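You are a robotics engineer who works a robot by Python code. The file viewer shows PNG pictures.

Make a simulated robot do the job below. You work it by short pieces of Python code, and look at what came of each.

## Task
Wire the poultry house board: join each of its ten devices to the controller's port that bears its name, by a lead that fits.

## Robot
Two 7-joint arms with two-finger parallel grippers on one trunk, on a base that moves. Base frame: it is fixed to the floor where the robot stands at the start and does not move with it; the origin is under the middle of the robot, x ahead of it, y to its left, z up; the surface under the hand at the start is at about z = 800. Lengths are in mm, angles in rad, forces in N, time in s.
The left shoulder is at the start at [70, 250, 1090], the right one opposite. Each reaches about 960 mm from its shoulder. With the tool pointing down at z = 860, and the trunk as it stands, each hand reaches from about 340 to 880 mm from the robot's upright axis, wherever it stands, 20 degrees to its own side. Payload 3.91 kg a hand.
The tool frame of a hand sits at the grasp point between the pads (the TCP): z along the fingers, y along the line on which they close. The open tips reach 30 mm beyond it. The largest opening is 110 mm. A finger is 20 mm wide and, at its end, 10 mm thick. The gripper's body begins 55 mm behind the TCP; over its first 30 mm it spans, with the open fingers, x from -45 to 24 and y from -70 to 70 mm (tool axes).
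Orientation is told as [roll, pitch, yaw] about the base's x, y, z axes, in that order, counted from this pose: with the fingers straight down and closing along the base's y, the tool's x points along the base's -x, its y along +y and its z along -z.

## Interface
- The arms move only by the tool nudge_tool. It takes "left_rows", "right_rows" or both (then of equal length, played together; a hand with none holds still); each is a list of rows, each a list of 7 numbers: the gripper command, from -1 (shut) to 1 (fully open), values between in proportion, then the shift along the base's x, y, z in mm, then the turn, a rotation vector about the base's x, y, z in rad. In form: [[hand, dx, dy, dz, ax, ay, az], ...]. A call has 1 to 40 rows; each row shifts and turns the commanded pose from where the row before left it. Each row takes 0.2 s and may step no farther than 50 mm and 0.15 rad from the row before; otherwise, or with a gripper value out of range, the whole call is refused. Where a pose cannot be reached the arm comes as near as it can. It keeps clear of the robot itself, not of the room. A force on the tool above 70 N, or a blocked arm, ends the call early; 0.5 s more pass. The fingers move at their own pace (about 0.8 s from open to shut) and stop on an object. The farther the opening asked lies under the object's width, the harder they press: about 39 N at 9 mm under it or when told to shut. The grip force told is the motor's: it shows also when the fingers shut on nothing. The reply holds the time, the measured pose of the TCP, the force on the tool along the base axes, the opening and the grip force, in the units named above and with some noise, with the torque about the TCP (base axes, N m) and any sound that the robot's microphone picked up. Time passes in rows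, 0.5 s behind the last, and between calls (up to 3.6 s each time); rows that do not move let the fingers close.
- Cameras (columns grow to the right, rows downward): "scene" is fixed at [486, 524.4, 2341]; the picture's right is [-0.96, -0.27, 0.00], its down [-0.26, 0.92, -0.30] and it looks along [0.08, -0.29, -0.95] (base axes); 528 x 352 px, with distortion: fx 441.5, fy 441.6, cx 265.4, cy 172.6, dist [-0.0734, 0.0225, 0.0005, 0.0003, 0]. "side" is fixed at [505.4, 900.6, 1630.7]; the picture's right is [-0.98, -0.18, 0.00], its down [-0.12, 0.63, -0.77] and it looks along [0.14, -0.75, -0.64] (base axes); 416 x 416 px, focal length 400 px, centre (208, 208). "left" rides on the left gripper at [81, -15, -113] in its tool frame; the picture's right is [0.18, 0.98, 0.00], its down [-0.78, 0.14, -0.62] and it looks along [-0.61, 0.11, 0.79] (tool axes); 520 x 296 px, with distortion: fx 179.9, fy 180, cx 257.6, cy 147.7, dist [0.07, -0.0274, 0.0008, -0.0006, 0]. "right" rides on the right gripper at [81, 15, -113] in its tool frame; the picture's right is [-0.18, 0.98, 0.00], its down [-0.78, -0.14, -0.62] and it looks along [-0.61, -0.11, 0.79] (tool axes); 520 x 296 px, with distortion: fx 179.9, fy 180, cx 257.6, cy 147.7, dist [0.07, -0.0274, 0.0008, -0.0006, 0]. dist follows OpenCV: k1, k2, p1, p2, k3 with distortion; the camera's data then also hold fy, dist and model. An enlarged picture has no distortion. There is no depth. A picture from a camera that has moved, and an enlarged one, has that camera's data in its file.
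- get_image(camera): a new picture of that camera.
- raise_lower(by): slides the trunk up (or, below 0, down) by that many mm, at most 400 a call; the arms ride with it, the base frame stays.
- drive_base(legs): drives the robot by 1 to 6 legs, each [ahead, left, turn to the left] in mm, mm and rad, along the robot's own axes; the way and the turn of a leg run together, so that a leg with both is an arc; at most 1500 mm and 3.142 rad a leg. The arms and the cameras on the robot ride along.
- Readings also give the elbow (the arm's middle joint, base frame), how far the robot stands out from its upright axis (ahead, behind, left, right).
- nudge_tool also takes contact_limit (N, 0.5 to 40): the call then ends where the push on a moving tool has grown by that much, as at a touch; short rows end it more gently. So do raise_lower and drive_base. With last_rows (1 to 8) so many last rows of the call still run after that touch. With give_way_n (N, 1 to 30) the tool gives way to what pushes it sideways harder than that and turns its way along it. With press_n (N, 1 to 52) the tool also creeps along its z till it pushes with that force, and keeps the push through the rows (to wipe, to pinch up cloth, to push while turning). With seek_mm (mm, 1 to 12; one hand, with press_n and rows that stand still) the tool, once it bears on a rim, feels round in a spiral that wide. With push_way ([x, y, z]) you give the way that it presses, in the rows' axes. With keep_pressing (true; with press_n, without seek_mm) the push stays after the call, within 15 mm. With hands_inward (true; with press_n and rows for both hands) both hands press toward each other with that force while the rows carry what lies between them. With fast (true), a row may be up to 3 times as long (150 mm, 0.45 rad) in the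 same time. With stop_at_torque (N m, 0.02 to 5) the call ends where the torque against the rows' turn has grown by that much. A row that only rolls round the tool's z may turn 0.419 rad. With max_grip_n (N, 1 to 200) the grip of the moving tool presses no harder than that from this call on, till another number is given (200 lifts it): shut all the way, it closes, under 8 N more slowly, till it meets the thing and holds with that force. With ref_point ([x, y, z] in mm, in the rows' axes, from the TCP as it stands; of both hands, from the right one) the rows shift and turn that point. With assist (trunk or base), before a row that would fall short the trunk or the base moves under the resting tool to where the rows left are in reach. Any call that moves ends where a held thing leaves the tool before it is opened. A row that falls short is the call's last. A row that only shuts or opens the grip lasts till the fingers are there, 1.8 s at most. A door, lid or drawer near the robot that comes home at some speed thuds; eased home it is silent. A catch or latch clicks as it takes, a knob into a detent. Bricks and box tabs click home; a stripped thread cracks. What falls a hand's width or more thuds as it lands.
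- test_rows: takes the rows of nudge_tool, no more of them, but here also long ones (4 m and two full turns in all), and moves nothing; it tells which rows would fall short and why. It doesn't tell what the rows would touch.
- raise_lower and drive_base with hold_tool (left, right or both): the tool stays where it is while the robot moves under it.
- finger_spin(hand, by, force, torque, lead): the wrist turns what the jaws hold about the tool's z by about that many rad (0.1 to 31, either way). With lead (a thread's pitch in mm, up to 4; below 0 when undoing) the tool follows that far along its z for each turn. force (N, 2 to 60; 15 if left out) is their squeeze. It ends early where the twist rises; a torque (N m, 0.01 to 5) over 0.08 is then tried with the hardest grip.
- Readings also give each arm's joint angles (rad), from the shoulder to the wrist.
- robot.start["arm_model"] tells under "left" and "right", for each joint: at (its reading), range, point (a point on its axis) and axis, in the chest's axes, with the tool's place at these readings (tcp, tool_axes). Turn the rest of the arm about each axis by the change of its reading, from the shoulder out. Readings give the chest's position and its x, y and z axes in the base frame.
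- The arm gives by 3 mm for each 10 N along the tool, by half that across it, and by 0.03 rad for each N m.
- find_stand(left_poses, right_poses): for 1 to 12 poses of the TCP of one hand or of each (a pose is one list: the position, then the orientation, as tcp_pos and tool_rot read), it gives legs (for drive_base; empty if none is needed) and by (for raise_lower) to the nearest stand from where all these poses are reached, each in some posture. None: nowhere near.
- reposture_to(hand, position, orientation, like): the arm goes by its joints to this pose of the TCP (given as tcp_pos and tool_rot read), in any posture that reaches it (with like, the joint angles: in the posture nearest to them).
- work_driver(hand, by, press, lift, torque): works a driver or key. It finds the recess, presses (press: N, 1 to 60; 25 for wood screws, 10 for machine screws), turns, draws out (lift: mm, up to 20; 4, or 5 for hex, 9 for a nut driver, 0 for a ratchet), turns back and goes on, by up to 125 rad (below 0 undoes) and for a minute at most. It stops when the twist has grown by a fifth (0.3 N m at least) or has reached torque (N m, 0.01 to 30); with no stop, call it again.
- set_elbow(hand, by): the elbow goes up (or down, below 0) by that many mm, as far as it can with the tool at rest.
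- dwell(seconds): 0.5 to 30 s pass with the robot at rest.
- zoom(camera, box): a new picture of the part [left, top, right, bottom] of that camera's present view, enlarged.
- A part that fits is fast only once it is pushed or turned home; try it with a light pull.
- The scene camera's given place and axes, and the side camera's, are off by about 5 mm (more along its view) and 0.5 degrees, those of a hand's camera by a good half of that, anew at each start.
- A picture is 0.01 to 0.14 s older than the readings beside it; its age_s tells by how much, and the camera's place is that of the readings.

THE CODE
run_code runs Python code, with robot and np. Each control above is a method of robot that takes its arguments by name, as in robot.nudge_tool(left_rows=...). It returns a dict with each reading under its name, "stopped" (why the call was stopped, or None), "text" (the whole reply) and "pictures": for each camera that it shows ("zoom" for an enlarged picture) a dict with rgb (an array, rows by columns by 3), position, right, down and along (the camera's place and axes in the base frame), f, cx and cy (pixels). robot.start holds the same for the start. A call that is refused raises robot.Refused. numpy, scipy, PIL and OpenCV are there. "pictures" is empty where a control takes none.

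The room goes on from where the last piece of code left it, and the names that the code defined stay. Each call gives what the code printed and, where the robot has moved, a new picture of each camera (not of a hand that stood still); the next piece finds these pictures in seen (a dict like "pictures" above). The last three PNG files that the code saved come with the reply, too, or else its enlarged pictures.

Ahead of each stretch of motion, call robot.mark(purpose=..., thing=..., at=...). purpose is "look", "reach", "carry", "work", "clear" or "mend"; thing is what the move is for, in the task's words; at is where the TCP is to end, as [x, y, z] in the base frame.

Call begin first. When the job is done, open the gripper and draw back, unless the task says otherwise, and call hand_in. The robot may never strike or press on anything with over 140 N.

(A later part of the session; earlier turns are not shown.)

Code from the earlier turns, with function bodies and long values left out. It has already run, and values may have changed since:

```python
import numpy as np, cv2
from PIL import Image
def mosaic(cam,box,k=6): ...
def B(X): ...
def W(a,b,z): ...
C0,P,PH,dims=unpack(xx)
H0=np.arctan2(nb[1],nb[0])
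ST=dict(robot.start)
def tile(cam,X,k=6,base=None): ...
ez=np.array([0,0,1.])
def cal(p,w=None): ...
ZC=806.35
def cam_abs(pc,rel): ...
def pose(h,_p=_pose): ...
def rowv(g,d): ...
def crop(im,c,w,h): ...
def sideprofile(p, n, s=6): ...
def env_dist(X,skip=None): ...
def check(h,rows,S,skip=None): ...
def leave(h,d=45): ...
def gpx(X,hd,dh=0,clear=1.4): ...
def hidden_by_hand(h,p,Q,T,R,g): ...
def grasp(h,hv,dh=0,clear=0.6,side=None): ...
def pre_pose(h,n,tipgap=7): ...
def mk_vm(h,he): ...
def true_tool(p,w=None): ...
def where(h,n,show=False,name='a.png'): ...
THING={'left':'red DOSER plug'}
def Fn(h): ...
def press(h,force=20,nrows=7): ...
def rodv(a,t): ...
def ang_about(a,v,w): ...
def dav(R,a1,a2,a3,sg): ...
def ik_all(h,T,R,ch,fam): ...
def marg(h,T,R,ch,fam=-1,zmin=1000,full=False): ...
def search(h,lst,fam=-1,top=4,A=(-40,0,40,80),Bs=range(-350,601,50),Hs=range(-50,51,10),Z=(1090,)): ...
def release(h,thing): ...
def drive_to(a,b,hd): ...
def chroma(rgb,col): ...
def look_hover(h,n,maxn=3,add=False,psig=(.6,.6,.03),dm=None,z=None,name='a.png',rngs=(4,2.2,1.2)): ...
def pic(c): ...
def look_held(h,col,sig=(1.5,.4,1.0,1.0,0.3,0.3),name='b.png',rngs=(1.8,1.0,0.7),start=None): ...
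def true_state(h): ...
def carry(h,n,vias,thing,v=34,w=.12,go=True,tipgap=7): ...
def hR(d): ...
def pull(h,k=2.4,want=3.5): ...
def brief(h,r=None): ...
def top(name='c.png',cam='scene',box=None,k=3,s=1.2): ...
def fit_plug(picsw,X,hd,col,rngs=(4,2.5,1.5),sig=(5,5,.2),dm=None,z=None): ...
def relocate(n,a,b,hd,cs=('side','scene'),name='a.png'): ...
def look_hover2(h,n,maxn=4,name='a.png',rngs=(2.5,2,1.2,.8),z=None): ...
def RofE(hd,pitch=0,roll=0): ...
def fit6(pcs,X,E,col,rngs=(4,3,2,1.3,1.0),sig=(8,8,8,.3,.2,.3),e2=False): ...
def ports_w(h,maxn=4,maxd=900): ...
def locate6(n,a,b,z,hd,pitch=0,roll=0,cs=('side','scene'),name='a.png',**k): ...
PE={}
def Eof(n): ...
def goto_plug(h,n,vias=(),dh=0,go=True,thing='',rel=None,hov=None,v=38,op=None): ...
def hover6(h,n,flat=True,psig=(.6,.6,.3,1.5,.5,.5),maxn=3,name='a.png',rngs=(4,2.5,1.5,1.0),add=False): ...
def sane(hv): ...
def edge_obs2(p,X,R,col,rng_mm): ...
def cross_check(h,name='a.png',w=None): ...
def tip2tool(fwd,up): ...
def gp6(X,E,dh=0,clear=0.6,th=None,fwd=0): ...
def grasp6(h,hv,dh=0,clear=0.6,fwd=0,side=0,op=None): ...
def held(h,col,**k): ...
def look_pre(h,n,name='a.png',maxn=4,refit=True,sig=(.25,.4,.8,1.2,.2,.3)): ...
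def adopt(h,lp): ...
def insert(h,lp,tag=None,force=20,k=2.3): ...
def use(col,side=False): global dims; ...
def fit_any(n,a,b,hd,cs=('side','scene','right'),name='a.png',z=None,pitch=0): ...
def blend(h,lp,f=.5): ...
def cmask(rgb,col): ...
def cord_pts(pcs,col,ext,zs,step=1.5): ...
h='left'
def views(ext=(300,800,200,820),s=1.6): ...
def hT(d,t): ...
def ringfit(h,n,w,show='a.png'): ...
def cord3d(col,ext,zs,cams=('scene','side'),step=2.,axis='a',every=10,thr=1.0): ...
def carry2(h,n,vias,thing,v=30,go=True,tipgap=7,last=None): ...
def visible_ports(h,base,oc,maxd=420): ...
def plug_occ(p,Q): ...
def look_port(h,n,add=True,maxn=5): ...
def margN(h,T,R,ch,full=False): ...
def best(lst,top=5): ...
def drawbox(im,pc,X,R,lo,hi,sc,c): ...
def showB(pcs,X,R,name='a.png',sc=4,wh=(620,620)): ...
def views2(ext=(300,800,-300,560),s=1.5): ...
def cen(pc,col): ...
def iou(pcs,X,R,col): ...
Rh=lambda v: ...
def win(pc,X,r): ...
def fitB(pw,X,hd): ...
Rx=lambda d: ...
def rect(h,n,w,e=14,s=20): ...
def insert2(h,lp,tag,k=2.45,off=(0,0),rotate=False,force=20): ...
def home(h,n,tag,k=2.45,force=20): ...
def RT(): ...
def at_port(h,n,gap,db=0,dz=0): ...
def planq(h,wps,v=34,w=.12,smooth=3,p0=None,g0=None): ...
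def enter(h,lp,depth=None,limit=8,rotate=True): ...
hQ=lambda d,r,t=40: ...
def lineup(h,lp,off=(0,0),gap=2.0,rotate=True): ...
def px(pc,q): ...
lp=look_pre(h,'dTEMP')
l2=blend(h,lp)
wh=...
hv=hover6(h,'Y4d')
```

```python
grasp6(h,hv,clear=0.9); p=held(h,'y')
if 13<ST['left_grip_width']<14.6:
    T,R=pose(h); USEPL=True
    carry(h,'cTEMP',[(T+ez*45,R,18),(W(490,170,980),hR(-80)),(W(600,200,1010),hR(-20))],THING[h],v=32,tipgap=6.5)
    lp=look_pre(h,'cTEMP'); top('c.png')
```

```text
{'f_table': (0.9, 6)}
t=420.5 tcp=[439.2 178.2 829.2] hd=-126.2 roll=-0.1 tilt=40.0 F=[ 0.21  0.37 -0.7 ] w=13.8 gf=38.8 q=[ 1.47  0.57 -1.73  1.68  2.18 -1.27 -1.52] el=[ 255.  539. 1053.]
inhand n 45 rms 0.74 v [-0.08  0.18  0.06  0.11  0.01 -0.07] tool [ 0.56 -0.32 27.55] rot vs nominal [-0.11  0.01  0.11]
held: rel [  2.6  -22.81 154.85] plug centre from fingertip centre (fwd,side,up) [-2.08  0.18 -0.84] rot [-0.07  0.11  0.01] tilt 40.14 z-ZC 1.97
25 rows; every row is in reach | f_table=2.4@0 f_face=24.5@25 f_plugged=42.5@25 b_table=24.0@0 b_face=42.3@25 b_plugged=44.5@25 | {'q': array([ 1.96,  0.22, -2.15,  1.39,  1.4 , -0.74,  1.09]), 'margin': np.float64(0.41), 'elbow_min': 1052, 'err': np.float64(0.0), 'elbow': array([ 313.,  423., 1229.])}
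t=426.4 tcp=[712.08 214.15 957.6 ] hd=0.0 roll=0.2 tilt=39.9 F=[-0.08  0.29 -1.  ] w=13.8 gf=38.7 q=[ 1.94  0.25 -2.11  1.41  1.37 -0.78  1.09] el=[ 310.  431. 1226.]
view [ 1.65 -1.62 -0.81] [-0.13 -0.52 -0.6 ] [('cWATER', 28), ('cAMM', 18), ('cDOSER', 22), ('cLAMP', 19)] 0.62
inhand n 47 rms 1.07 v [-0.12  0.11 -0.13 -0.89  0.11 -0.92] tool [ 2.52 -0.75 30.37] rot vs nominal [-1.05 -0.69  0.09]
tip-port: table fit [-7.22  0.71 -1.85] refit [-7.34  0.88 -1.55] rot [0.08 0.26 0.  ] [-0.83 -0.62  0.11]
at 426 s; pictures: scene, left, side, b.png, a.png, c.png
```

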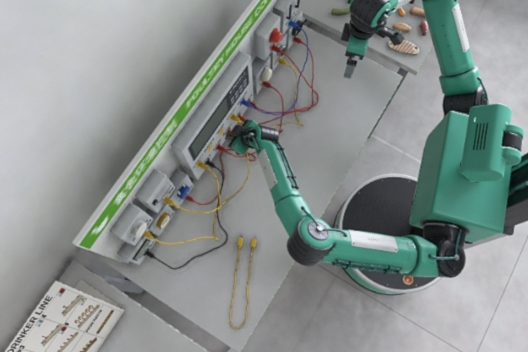

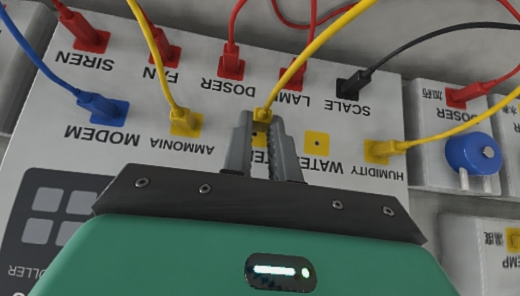

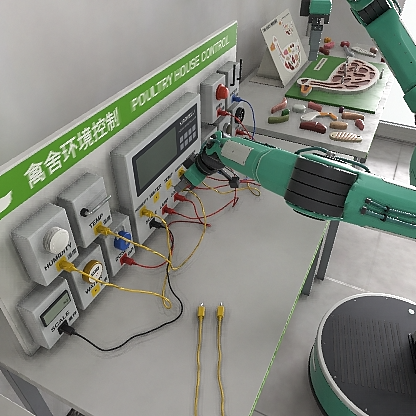

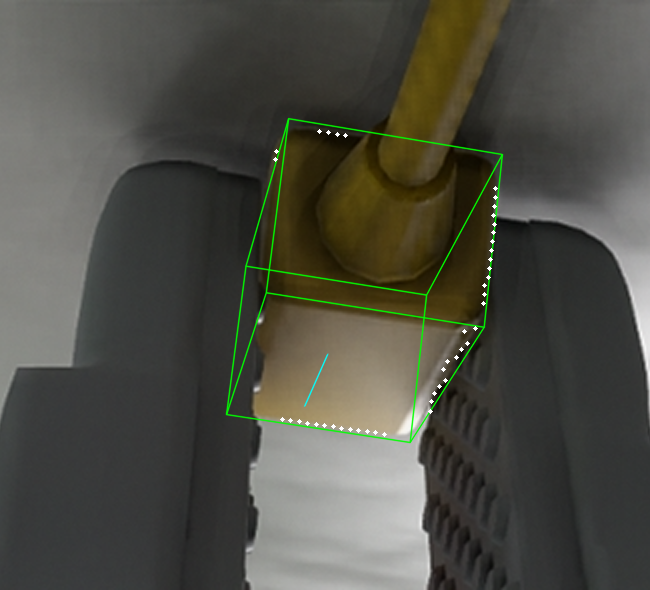

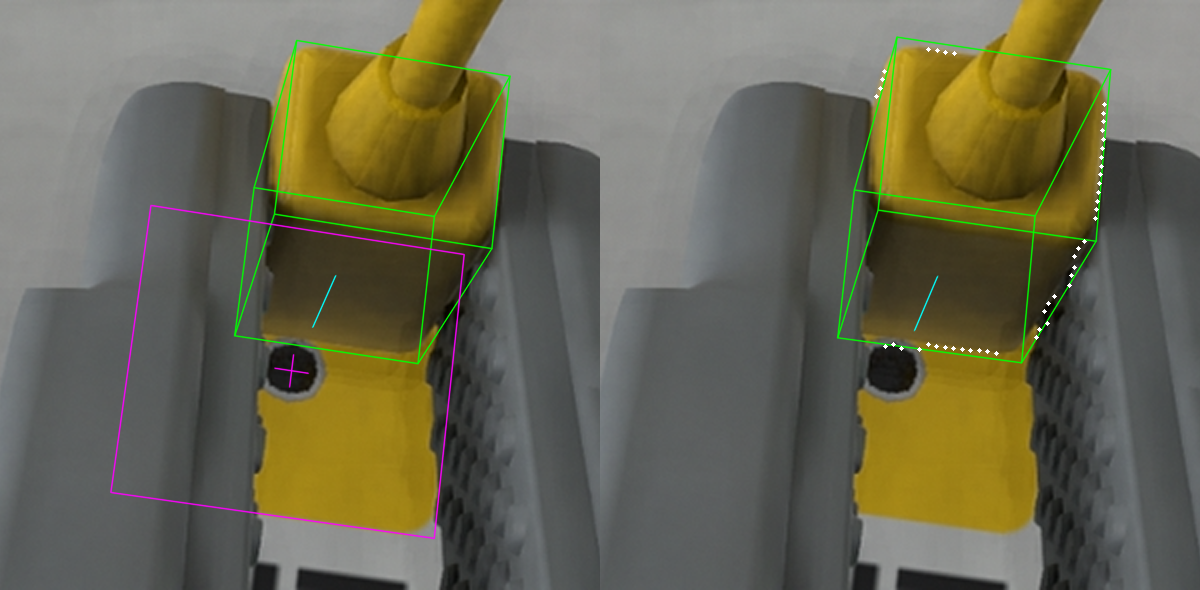

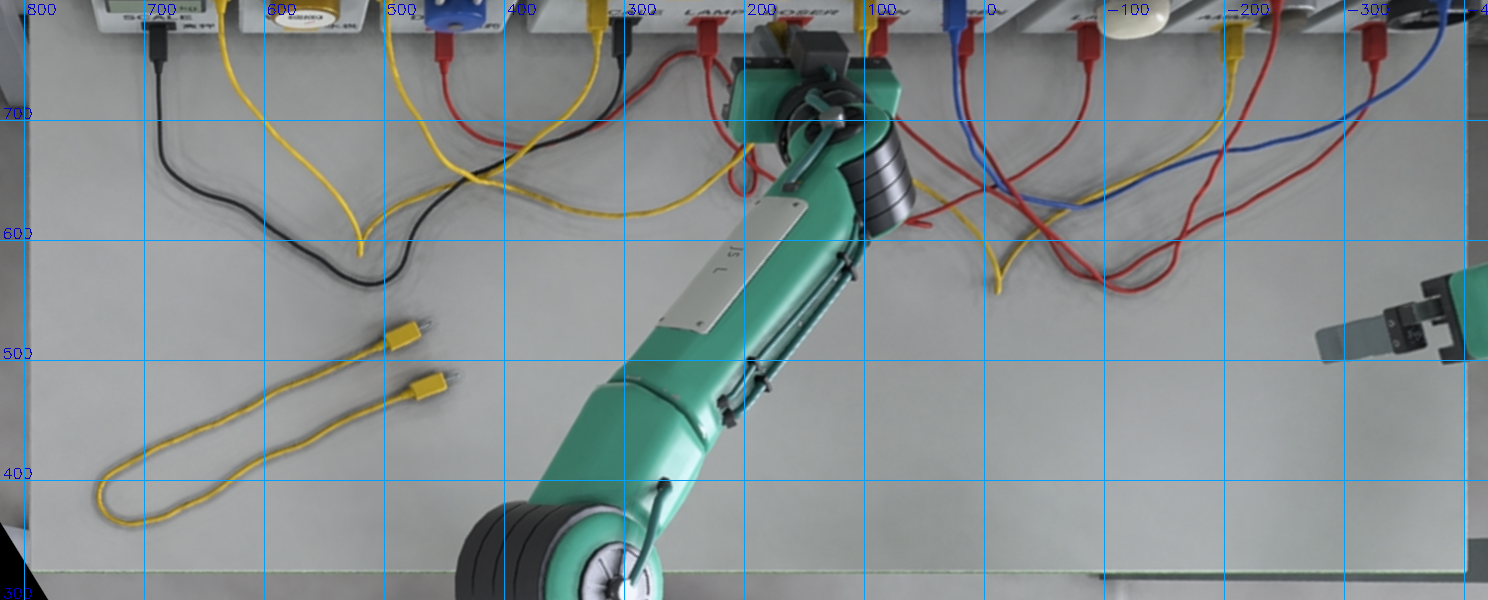

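```python
wh=lineup(h,lp,off=(.1,0),gap=2.5)
if np.hypot(wh['dtip'][1]-.1,wh['dtip'][2])<2.2: ok,wh=insert2(h,wh,'Y4',off=(.1,0.1),k=2.55)
```

```text
view [ 0.06 -0.83 -1.38] [-0.47 -0.28 -0.55] [('cWATER', 28), ('cAMM', 18), ('cDOSER', 22)] 0.43
front-port [-15.71   0.56  -0.32] tip-port [-1.71  0.57 -0.39] rot [0.11 0.26 0.05]
t=430.0 tcp=[729.54 214.54 957.6 ] hd=0.0 roll=0.3 tilt=39.4 F=[-0.92 -0.05 -0.1 ] w=13.8 gf=39.0 q=[ 1.92  0.22 -2.1   1.33  1.42 -0.78  1.02] el=[ 320.  423. 1219.]
   !! ['stopped in row 12 (left hand): the force on the tool changed by as much as was asked; the commanded pose now l']
view [ 0.16  0.37 -1.57] [-0.92 -0.01  0.18] [('cWATER', 28), ('cAMM', 18), ('cDOSER', 22)] 0.45
front-port [-4.58  0.24 -0.06] tip-port [ 9.42  0.25 -0.24] rot [0.09 0.72 0.03]
t=431.7 tcp=[733.88 215.36 959.  ] hd=0.1 roll=0.2 tilt=39.3 F=[-18.06   1.     0.1 ] w=13.8 gf=39.0 q=[ 1.91  0.2  -2.09  1.29  1.44 -0.78  0.99] el=[ 323.  416. 1215.]
   !! ['heard: snap']
snap True
pulled 8.5 F [2.02 1.3  0.9 ] None []
view [ 0.9  -0.51  0.02] [-1.94 -0.54  0.03] [('cWATER', 28), ('cAMM', 18), ('cDOSER', 22)] 0.35
front-port [ 0.66  0.18 -0.21] tip-port [14.66  0.24 -0.22] rot [0.08 0.04 0.24]
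HOME
at 433 s; pictures: scene, left, side, a.png
```

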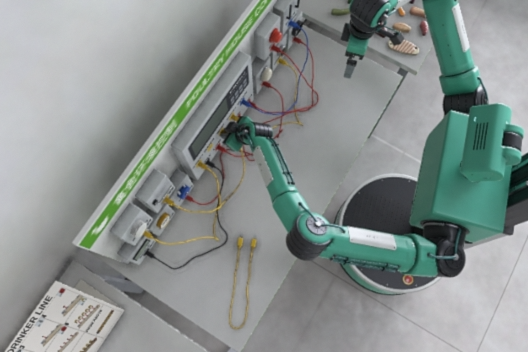

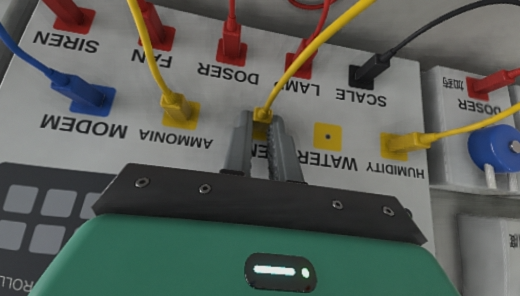

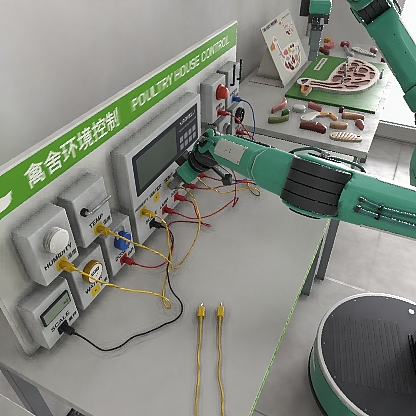

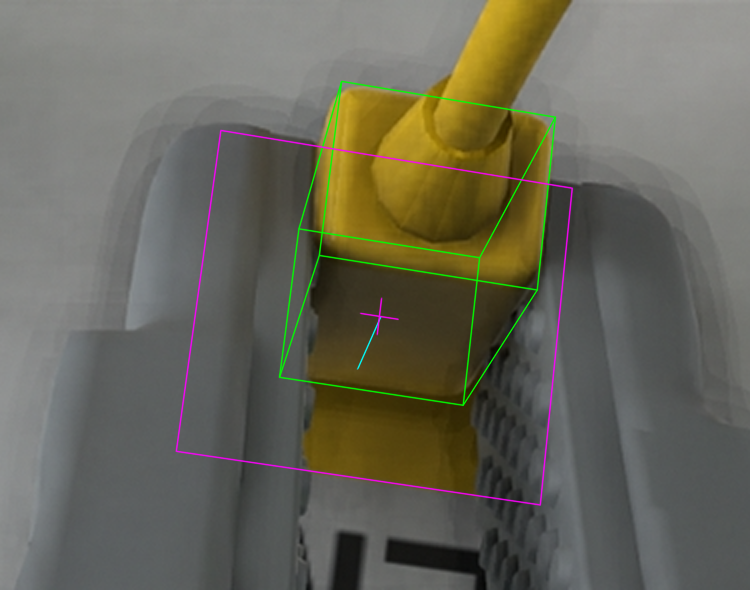

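```python
HUMc=cord3d('y',(575,730,522,660),np.arange(820,1025,2.)); print(HUMc)
print(cord3d('y',(640,730,430,525),np.arange(860,1025,2.)))
fit_any('Y1c',519,484,-56,cs=('side','scene'),name='a.png')
fit_any('Y1d',478,463,-60,cs=('side','scene'),name='b.png')
m=mosaic('side',[40,190,220,360],6); Image.fromarray(m['rgb']).save('c.png')
```

```text
[[ 728.    636.   1012.      0.75]
 [ 718.    636.   1010.      0.51]
 [ 708.    636.   1010.      0.59]
 [ 698.    628.    944.      0.67]
 [ 688.    626.    966.      0.69]
 [ 678.    624.    986.      0.54]
 [ 668.    612.    970.      0.57]
 [ 658.    600.    952.      0.56]
 [ 648.    584.    932.      0.57]
 [ 638.    570.    918.      0.56]
 [ 628.    556.    904.      0.55]
 [ 618.    544.    892.      0.54]
 [ 608.    536.    882.      0.52]
 [ 598.    524.    838.      0.73]
 [ 588.    524.    860.      0.74]
 [ 578.    524.   1004.      0.58]]
[[ 728.    517.   1014.      0.72]
 [ 718.    517.   1012.      0.45]
 [ 708.    515.   1010.      0.48]
 [ 698.    513.   1006.      0.46]
 [ 688.    509.   1000.      0.45]
 [ 678.    505.    992.      0.51]
 [ 668.    497.    982.      0.52]
 [ 658.    487.    968.      0.53]
 [ 648.    479.    956.      0.52]]
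0 [520.37 485.45 806.06] [-64.09   3.43   6.32] [38, 40] 50.2
45 [520.39 485.26 805.12] [-67.   -31.76  75.59] [40, 38] 67.8
90 [520.5  485.15 805.04] [-64.93  -4.8  111.18] [36, 39] 61.2
-45 [520.47 485.21 805.2 ] [-66.97 -29.69 -68.58] [39, 38] 61.1
=> [520.39 485.26 805.12] [-67.   -31.76 -14.41] on its side
0 [478.53 463.86 806.14] [-67.97   3.82   4.9 ] [38, 40] 52.2
45 [478.51 463.76 805.23] [-70.29 -32.35  75.71] [40, 39] 67.3
90 [478.59 463.68 805.24] [-68.5   -3.07 109.5 ] [35, 40] 61.8
-45 [478.68 463.49 804.76] [-69.05 -10.01 -70.38] [36, 40] 61.8
=> [478.51 463.76 805.23] [-70.29 -32.35 -14.29] on its side
at 433 s; pictures: a.png, b.png, c.png
```

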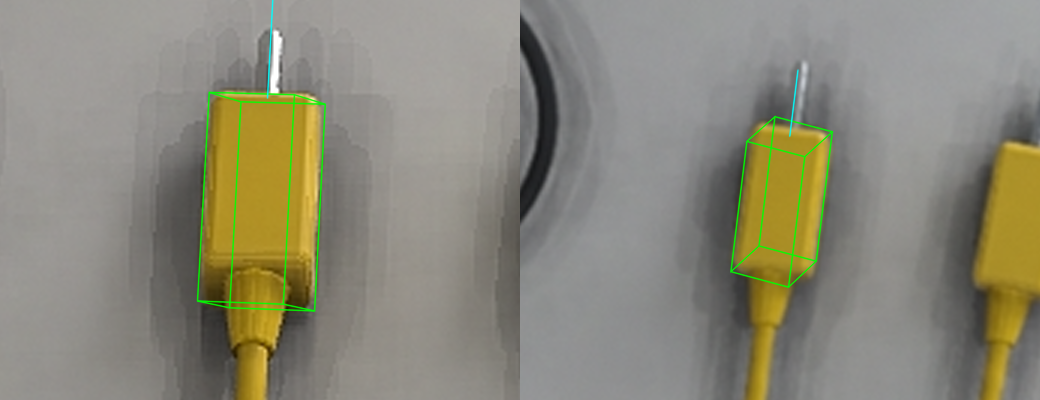

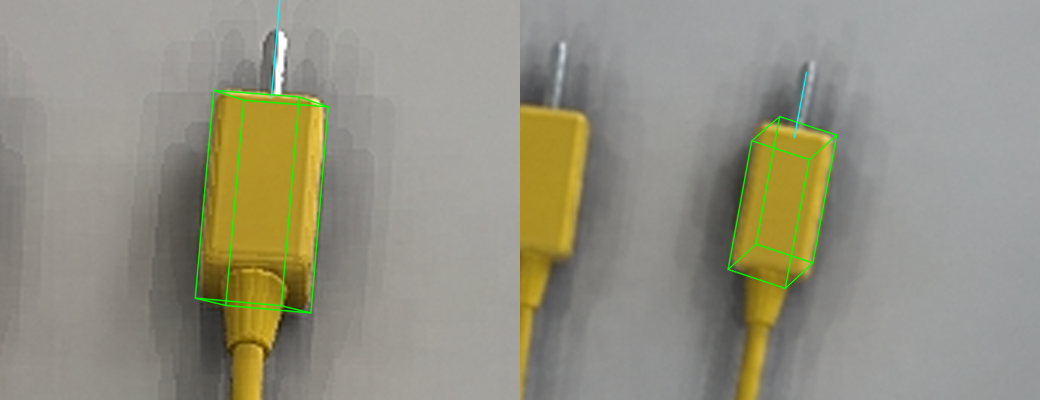

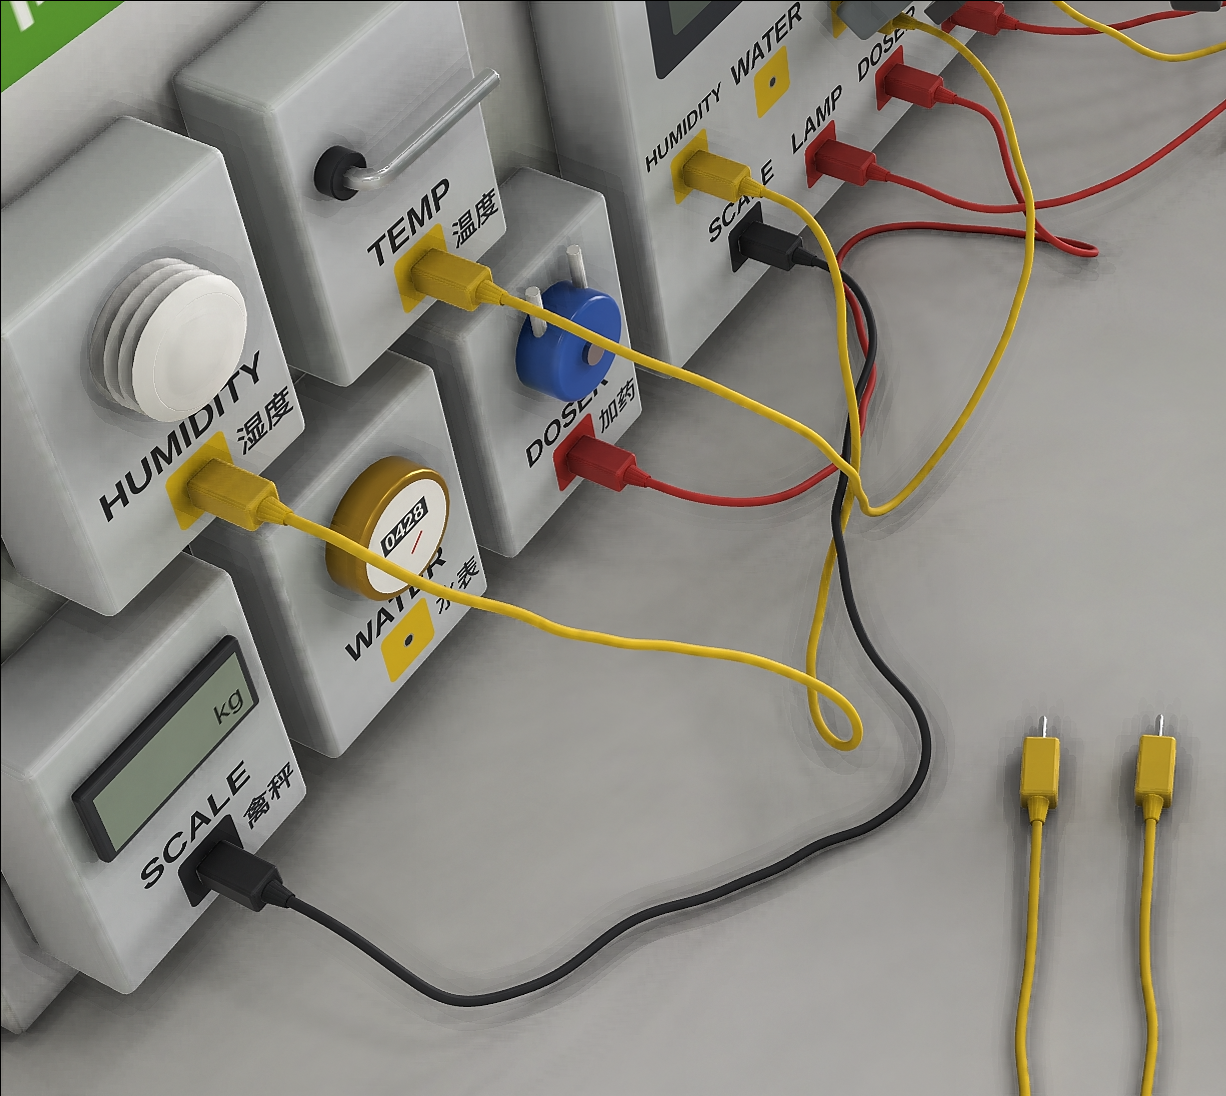

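```python
use('y')
for n,(a,b,hd) in dict(Y1c=(520.4,485.4,-64.8),Y1d=(478.5,463.8,-68.5)).items():
    P[n]=W(a,b,ZC); PH[n]=H0+np.radians(hd); PE[n]=np.array([PH[n],0,0])
goto_plug('left','Y1c',vias=[(W(600,270,1040),hR(-15)),(W(515,450,970),hR(-55))],rel='cTEMP',thing='yellow lead for the water meter',go=True,v=38,hov=ez*40)
USEPL=False; hv=hover6(h,'Y1c'); print(sane(hv))
if sane(hv):
    grasp6(h,hv,clear=0.9); p=held(h,'y')
```

```text
18 rows; every row is in reach | f_table=41.4@18 f_face=4.0@0 f_plugged=34.0@0 b_face=21.7@0 b_plugged=32.2@0 | {'q': array([ 1.62,  1.04, -1.84,  1.44,  2.31, -1.04, -1.27]), 'margin': np.float64(0.47), 'elbow_min': 1098, 'err': np.float64(0.0), 'elbow': array([ 101.,  637., 1098.])}
at grasp {'f_table': 1.4, 'b_table': 23.1} margin 0.55
t=438.1 tcp=[513.23 500.46 870.3 ] hd=-65.1 roll=-0.0 tilt=40.2 F=[ 0.95 -0.77 -0.2 ] w=33.9 gf=0.0 q=[ 1.61  1.05 -1.81  1.45  2.29 -1.05 -1.25] el=[  96.  642. 1092.]
hover Y1c w [ 0.64  0.49 -0.07] [0.11 0.37 0.51] ['dWATER'] 26 edge px 0.51 plug moved [ 0.05 -0.01 -0.  ] [-0.46  0.    0.  ] true-read [ 0.18 -1.25 -0.47]
True
{'f_table': (0.9, 6)}
t=440.1 tcp=[513.58 501.81 831.2 ] hd=-65.0 roll=-0.2 tilt=39.8 F=[-0.65 -0.29  0.4 ] w=13.9 gf=39.0 q=[ 1.53  1.03 -1.82  1.42  2.29 -1.   -1.31] el=[ 104.  638. 1083.]
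inhand n 50 rms 0.68 v [-0.28  0.26 -0.81  0.64 -0.07  0.  ] tool [ 2.39 -0.79 31.07] rot vs nominal [-0.01  0.66 -0.19]
held: rel [  2.8  -23.69 154.84] plug centre from fingertip centre (fwd,side,up) [-2.28  0.26 -1.71] rot [ 0.    0.64 -0.07] tilt 39.74 z-ZC 0.01
at 440 s; pictures: scene, left, side, a.png, b.png
```

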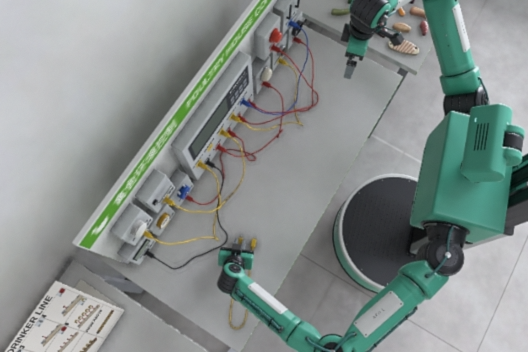

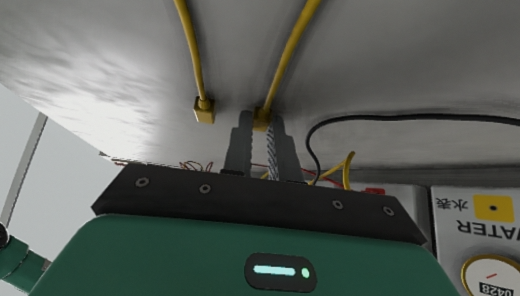

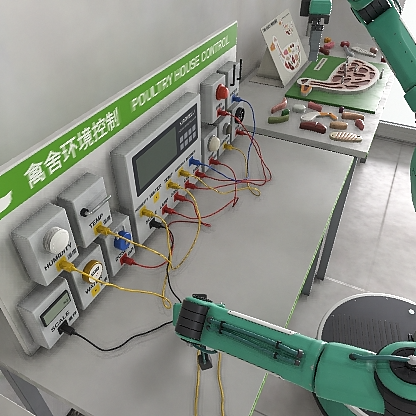

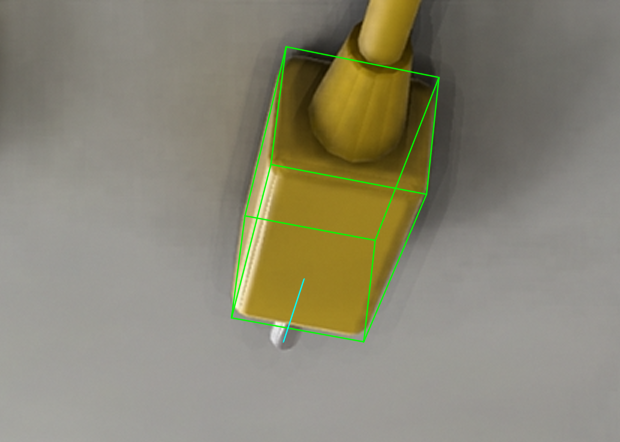

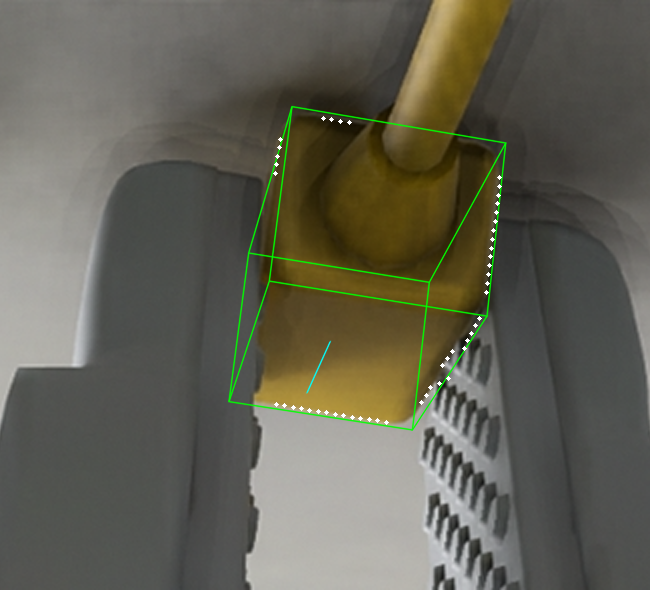

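```python
T,R=pose(h); USEPL=True
vias=[(T+ez*50,R,18),(W(530,535,975),hR(-35)),(W(600,562,1005),hR(-5)),(W(668,564,985),hR(0),24)]
carry2(h,'dWATER',vias,'yellow lead for the water meter',last=[(24,22,20),(12,3,16)],tipgap=6.5)
lp=look_pre(h,'dWATER'); top('c.png')
m=mosaic('side',[40,190,220,360],6); Image.fromarray(m['rgb']).save('b.png')
```

```text
24 rows; every row is in reach | f_table=1.3@0 f_face=24.3@24 f_knob=30.3@24 f_plugged=57.8@16 b_table=23.1@0 b_face=42.4@24 b_knob=28.4@24 b_plugged=52.8@24 | {'q': array([ 1.66,  0.65, -2.  ,  1.01,  1.79, -0.59,  0.07]), 'margin': np.float64(0.53), 'elbow_min': 1079, 'err': np.float64(0.0), 'elbow': array([ 231.,  565., 1115.])}
t=445.4 tcp=[711.7  571.38 875.6 ] hd=-0.2 roll=0.2 tilt=40.8 F=[-0.33 -0.3   0.2 ] w=13.9 gf=39.0 q=[ 1.66  0.68 -1.99  1.04  1.76 -0.59  0.09] el=[ 224.  570. 1120.]
view [-0.12  0.44 -1.63] [-0.5   0.45  0.93] [('dDOSER', 19), ('dSCALE', 19)] 0.36
inhand n 50 rms 0.91 v [-0.2   0.01 -0.09 -1.35  0.12 -0.12] tool [ 3.05 -0.19 30.04] rot vs nominal [-0.22 -0.62  0.15]
tip-port: table fit [-7.77 -0.06 -0.4 ] refit [-7.97  0.    0.16] rot [ 0.07 -0.06 -0.21] [-0.05 -1.42 -0.1 ]
at 445 s; pictures: scene, left, side, a.png, c.png, b.png
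```

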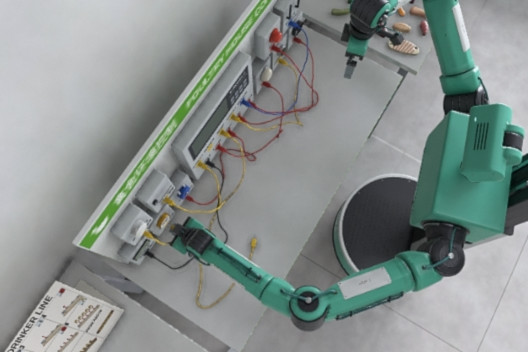

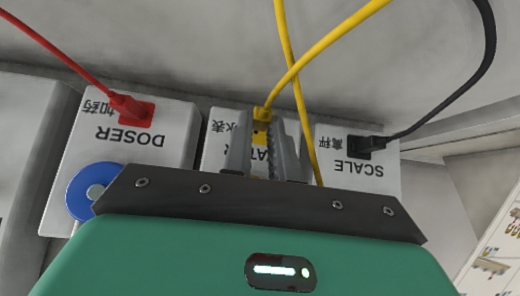

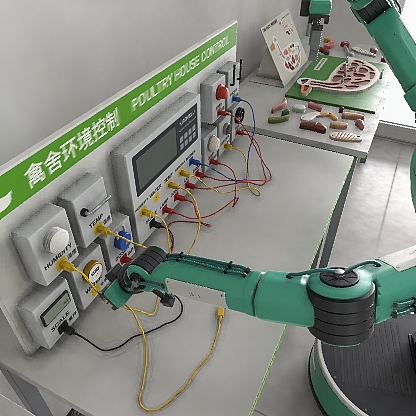

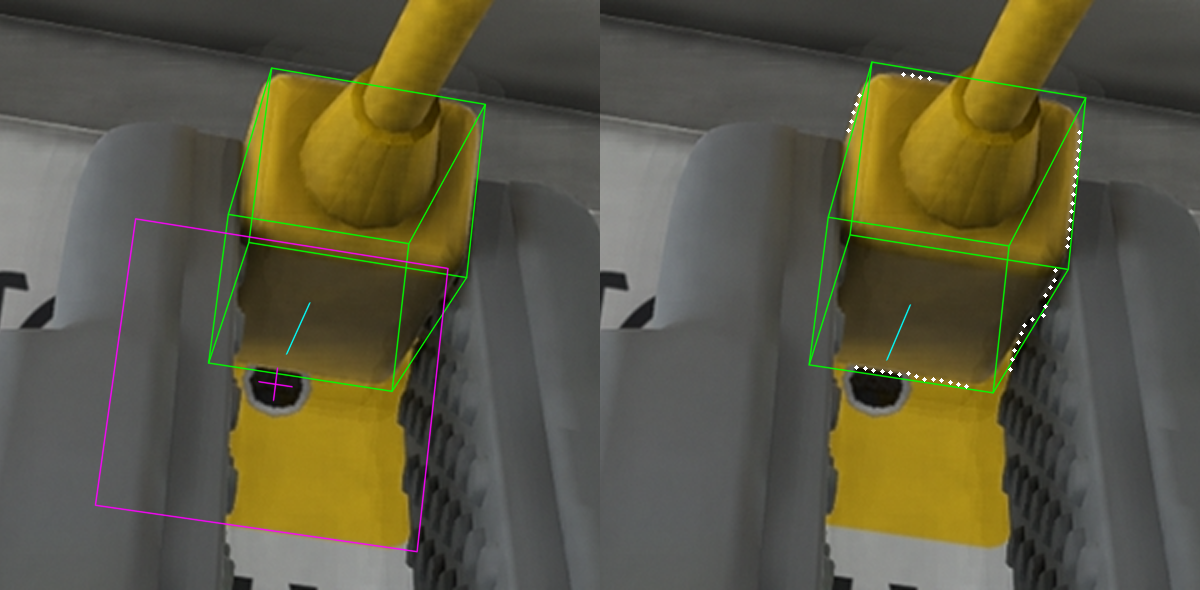

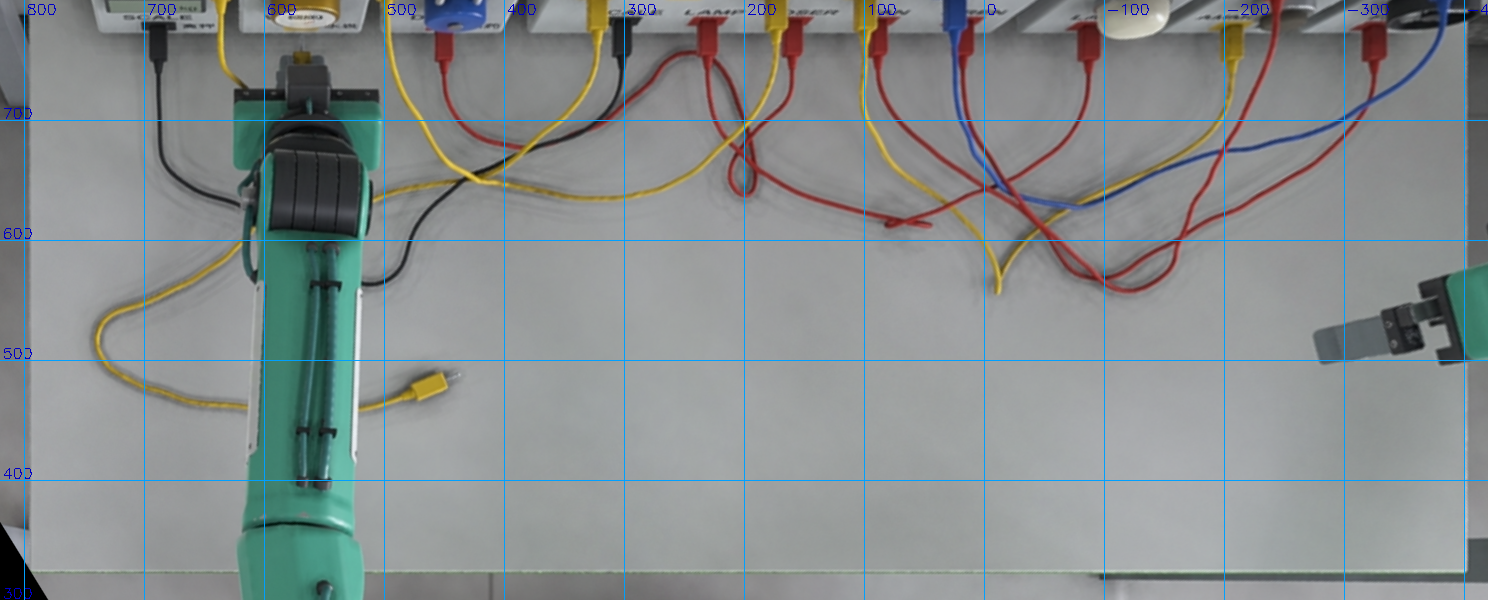

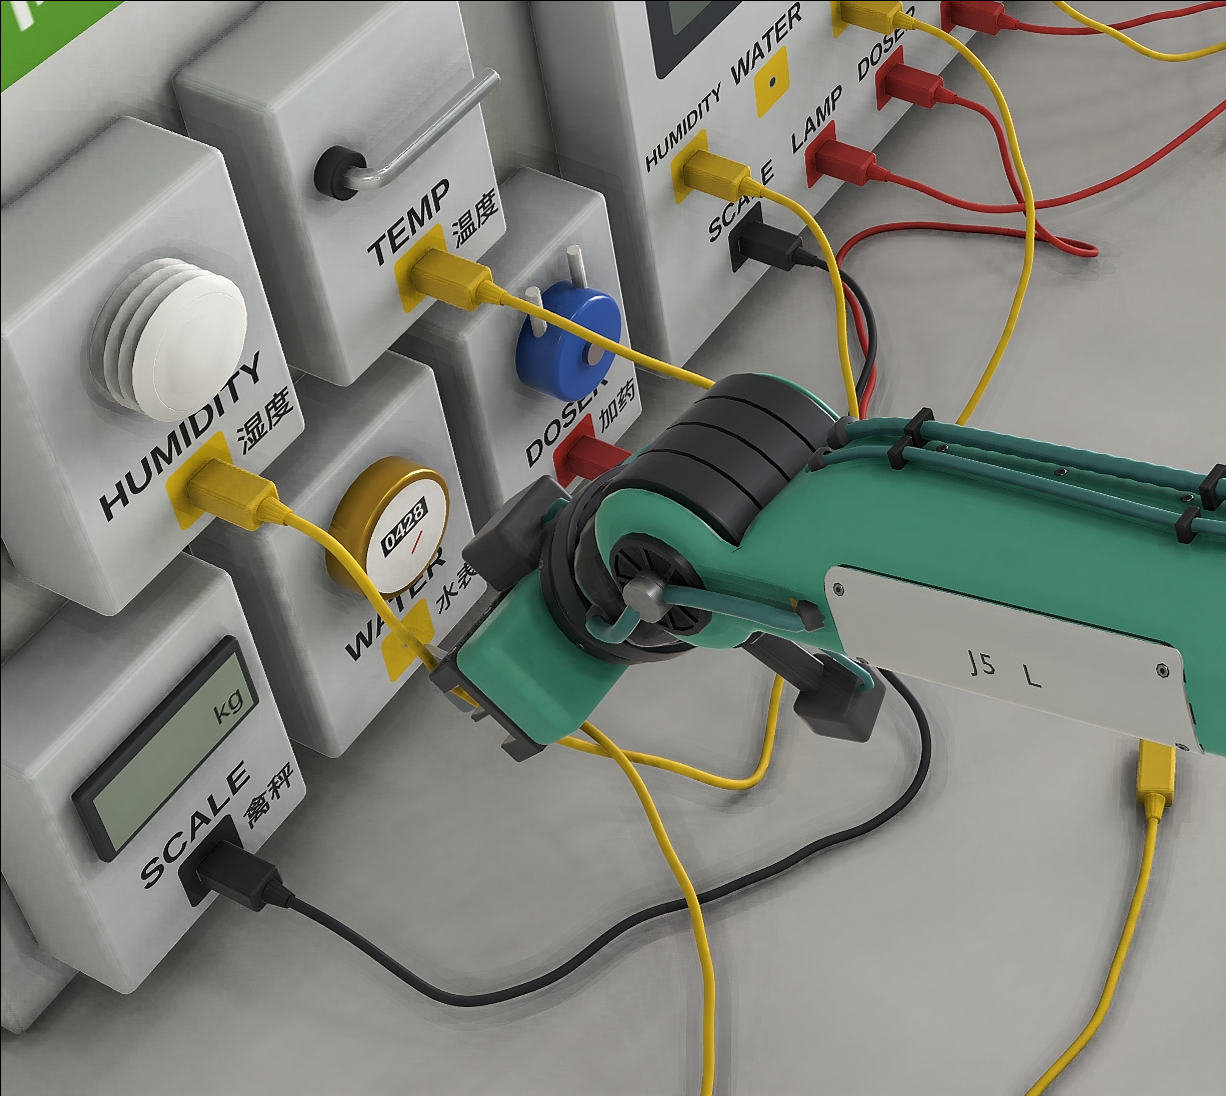

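```python
l2=blend(h,lp,.35); wh=lineup(h,l2,off=(.1,0),gap=2.5,rotate=False)
if np.hypot(wh['dtip'][1]-.1,wh['dtip'][2])<2.2: ok,wh=insert2(h,wh,'Y1',off=(.1,0.0),k=2.5)
```

```text
view [ 0.26  0.18 -0.86] [-0.25  0.18  0.2 ] [('dDOSER', 19), ('dSCALE', 19)] 0.3
front-port [-16.59   0.5    0.52] tip-port [-2.59  0.48  0.67] rot [ 0.02 -0.6  -0.1 ]
t=448.9 tcp=[728.35 571.34 876.7 ] hd=-0.0 roll=0.1 tilt=40.5 F=[-0.62  1.8   0.6 ] w=13.9 gf=38.6 q=[ 1.65  0.62 -1.98  0.95  1.82 -0.61  0.03] el=[ 242.  553. 1114.]
   !! ['stopped in row 12 (left hand): the force on the tool changed by as much as was asked; the commanded pose now l']
view [-0.13 -0.91 -0.94] [0.02 0.22 0.09] [('dDOSER', 19), ('dSCALE', 19)] 0.3
front-port [-4.98  0.37  0.07] tip-port [9.02 0.39 0.12] rot [ 0.13 -0.19  0.07]
t=450.7 tcp=[734.06 570.99 877.9 ] hd=0.2 roll=0.2 tilt=40.0 F=[-19.92  -0.88   4.1 ] w=13.9 gf=39.1 q=[ 1.63  0.59 -1.96  0.9   1.84 -0.63 -0.01] el=[ 249.  548. 1109.]
   !! ['heard: snap']
snap True
pulled 9.4 F [3.63 3.32 0.  ] None []
view [ 0.55 -0.3  -0.32] [-0.51 -0.29  0.08] [('dDOSER', 19), ('dSCALE', 19)] 0.34
front-port [-0.41  0.28  0.01] tip-port [13.58  0.3   0.11] rot [ 0.27 -0.42  0.1 ]
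HOME
at 452 s; pictures: scene, left, side, a.png
```

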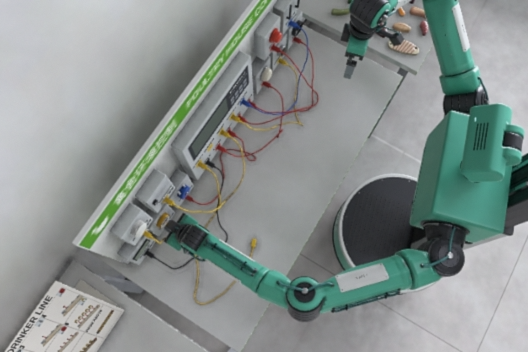

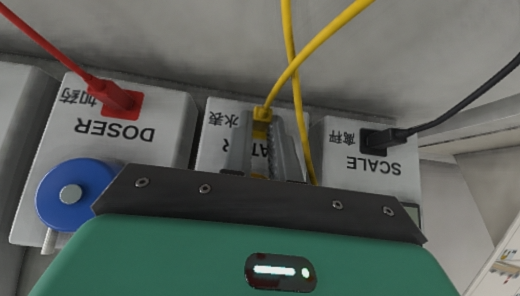

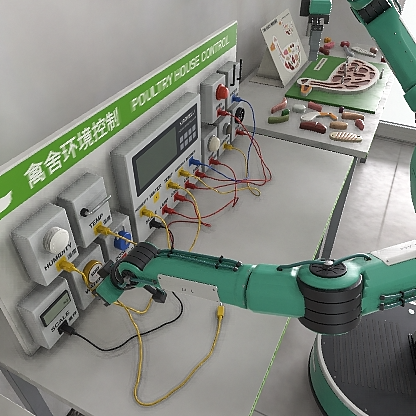

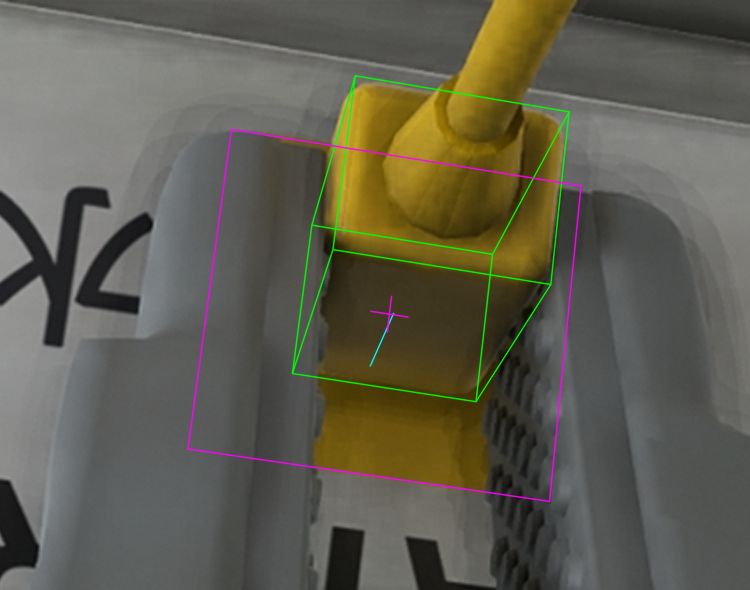

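```python
X=W(479,463.8,ZC); pcs=[cal(tile(c,X,6)) for c in('side','scene')]
Xf,E=fit6(pcs,X,np.array([H0+np.radians(-69),0,0]),'y',sig=(4,4,.1,.1,.002,.002),rngs=(3.5,2.5,1.5,1,.8))
P['Y1d']=W(*B(Xf)[:2],ZC); PH['Y1d']=E[0]; PE['Y1d']=np.array([E[0],0,0])
goto_plug('left','Y1d',vias=[(W(660,562,985),hR(0),26),(W(560,530,1000),hR(-25))],rel='dWATER',thing=THING[h],go=True,v=32,hov=ez*40)
USEPL=False; hv=hover6(h,'Y1d'); print(sane(hv))
m=mosaic('side',[40,190,220,360],6); Image.fromarray(m['rgb']).save('b.png')
```

```text
fit6 [478.28 463.27 805.78] hd,pitch,roll [-68.98   0.    -0.02] [40, 37] 0.17
20 rows; every row is in reach | f_table=41.4@20 f_face=3.9@0 f_knob=15.3@3 f_plugged=57.3@6 b_face=21.9@0 b_knob=14.2@1 b_plugged=38.1@3 | {'q': array([ 1.61,  1.12, -1.83,  1.59,  2.26, -1.04, -1.26]), 'margin': np.float64(0.53), 'elbow_min': 1097, 'err': np.float64(0.0), 'elbow': array([  71.,  648., 1097.])}
at grasp {'f_table': 1.4, 'b_table': 23.1} margin 0.58
t=458.0 tcp=[468.11 478.16 869.1 ] hd=-69.1 roll=0.0 tilt=40.3 F=[ 0.56 -0.15 -0.2 ] w=33.8 gf=0.1 q=[ 1.61  1.13 -1.82  1.61  2.26 -1.04 -1.26] el=[  64.  649. 1093.]
hover Y1d w [ 0.13  0.64 -0.58] [0.33 0.06 0.05] [] 26 edge px 0.38 plug moved [ 0.01 -0.19  0.  ] [ 0.53 -0.    0.  ] true-read [ 0.11  1.17 -0.06]
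True
at 458 s; pictures: scene, left, side, a.png, b.png
```

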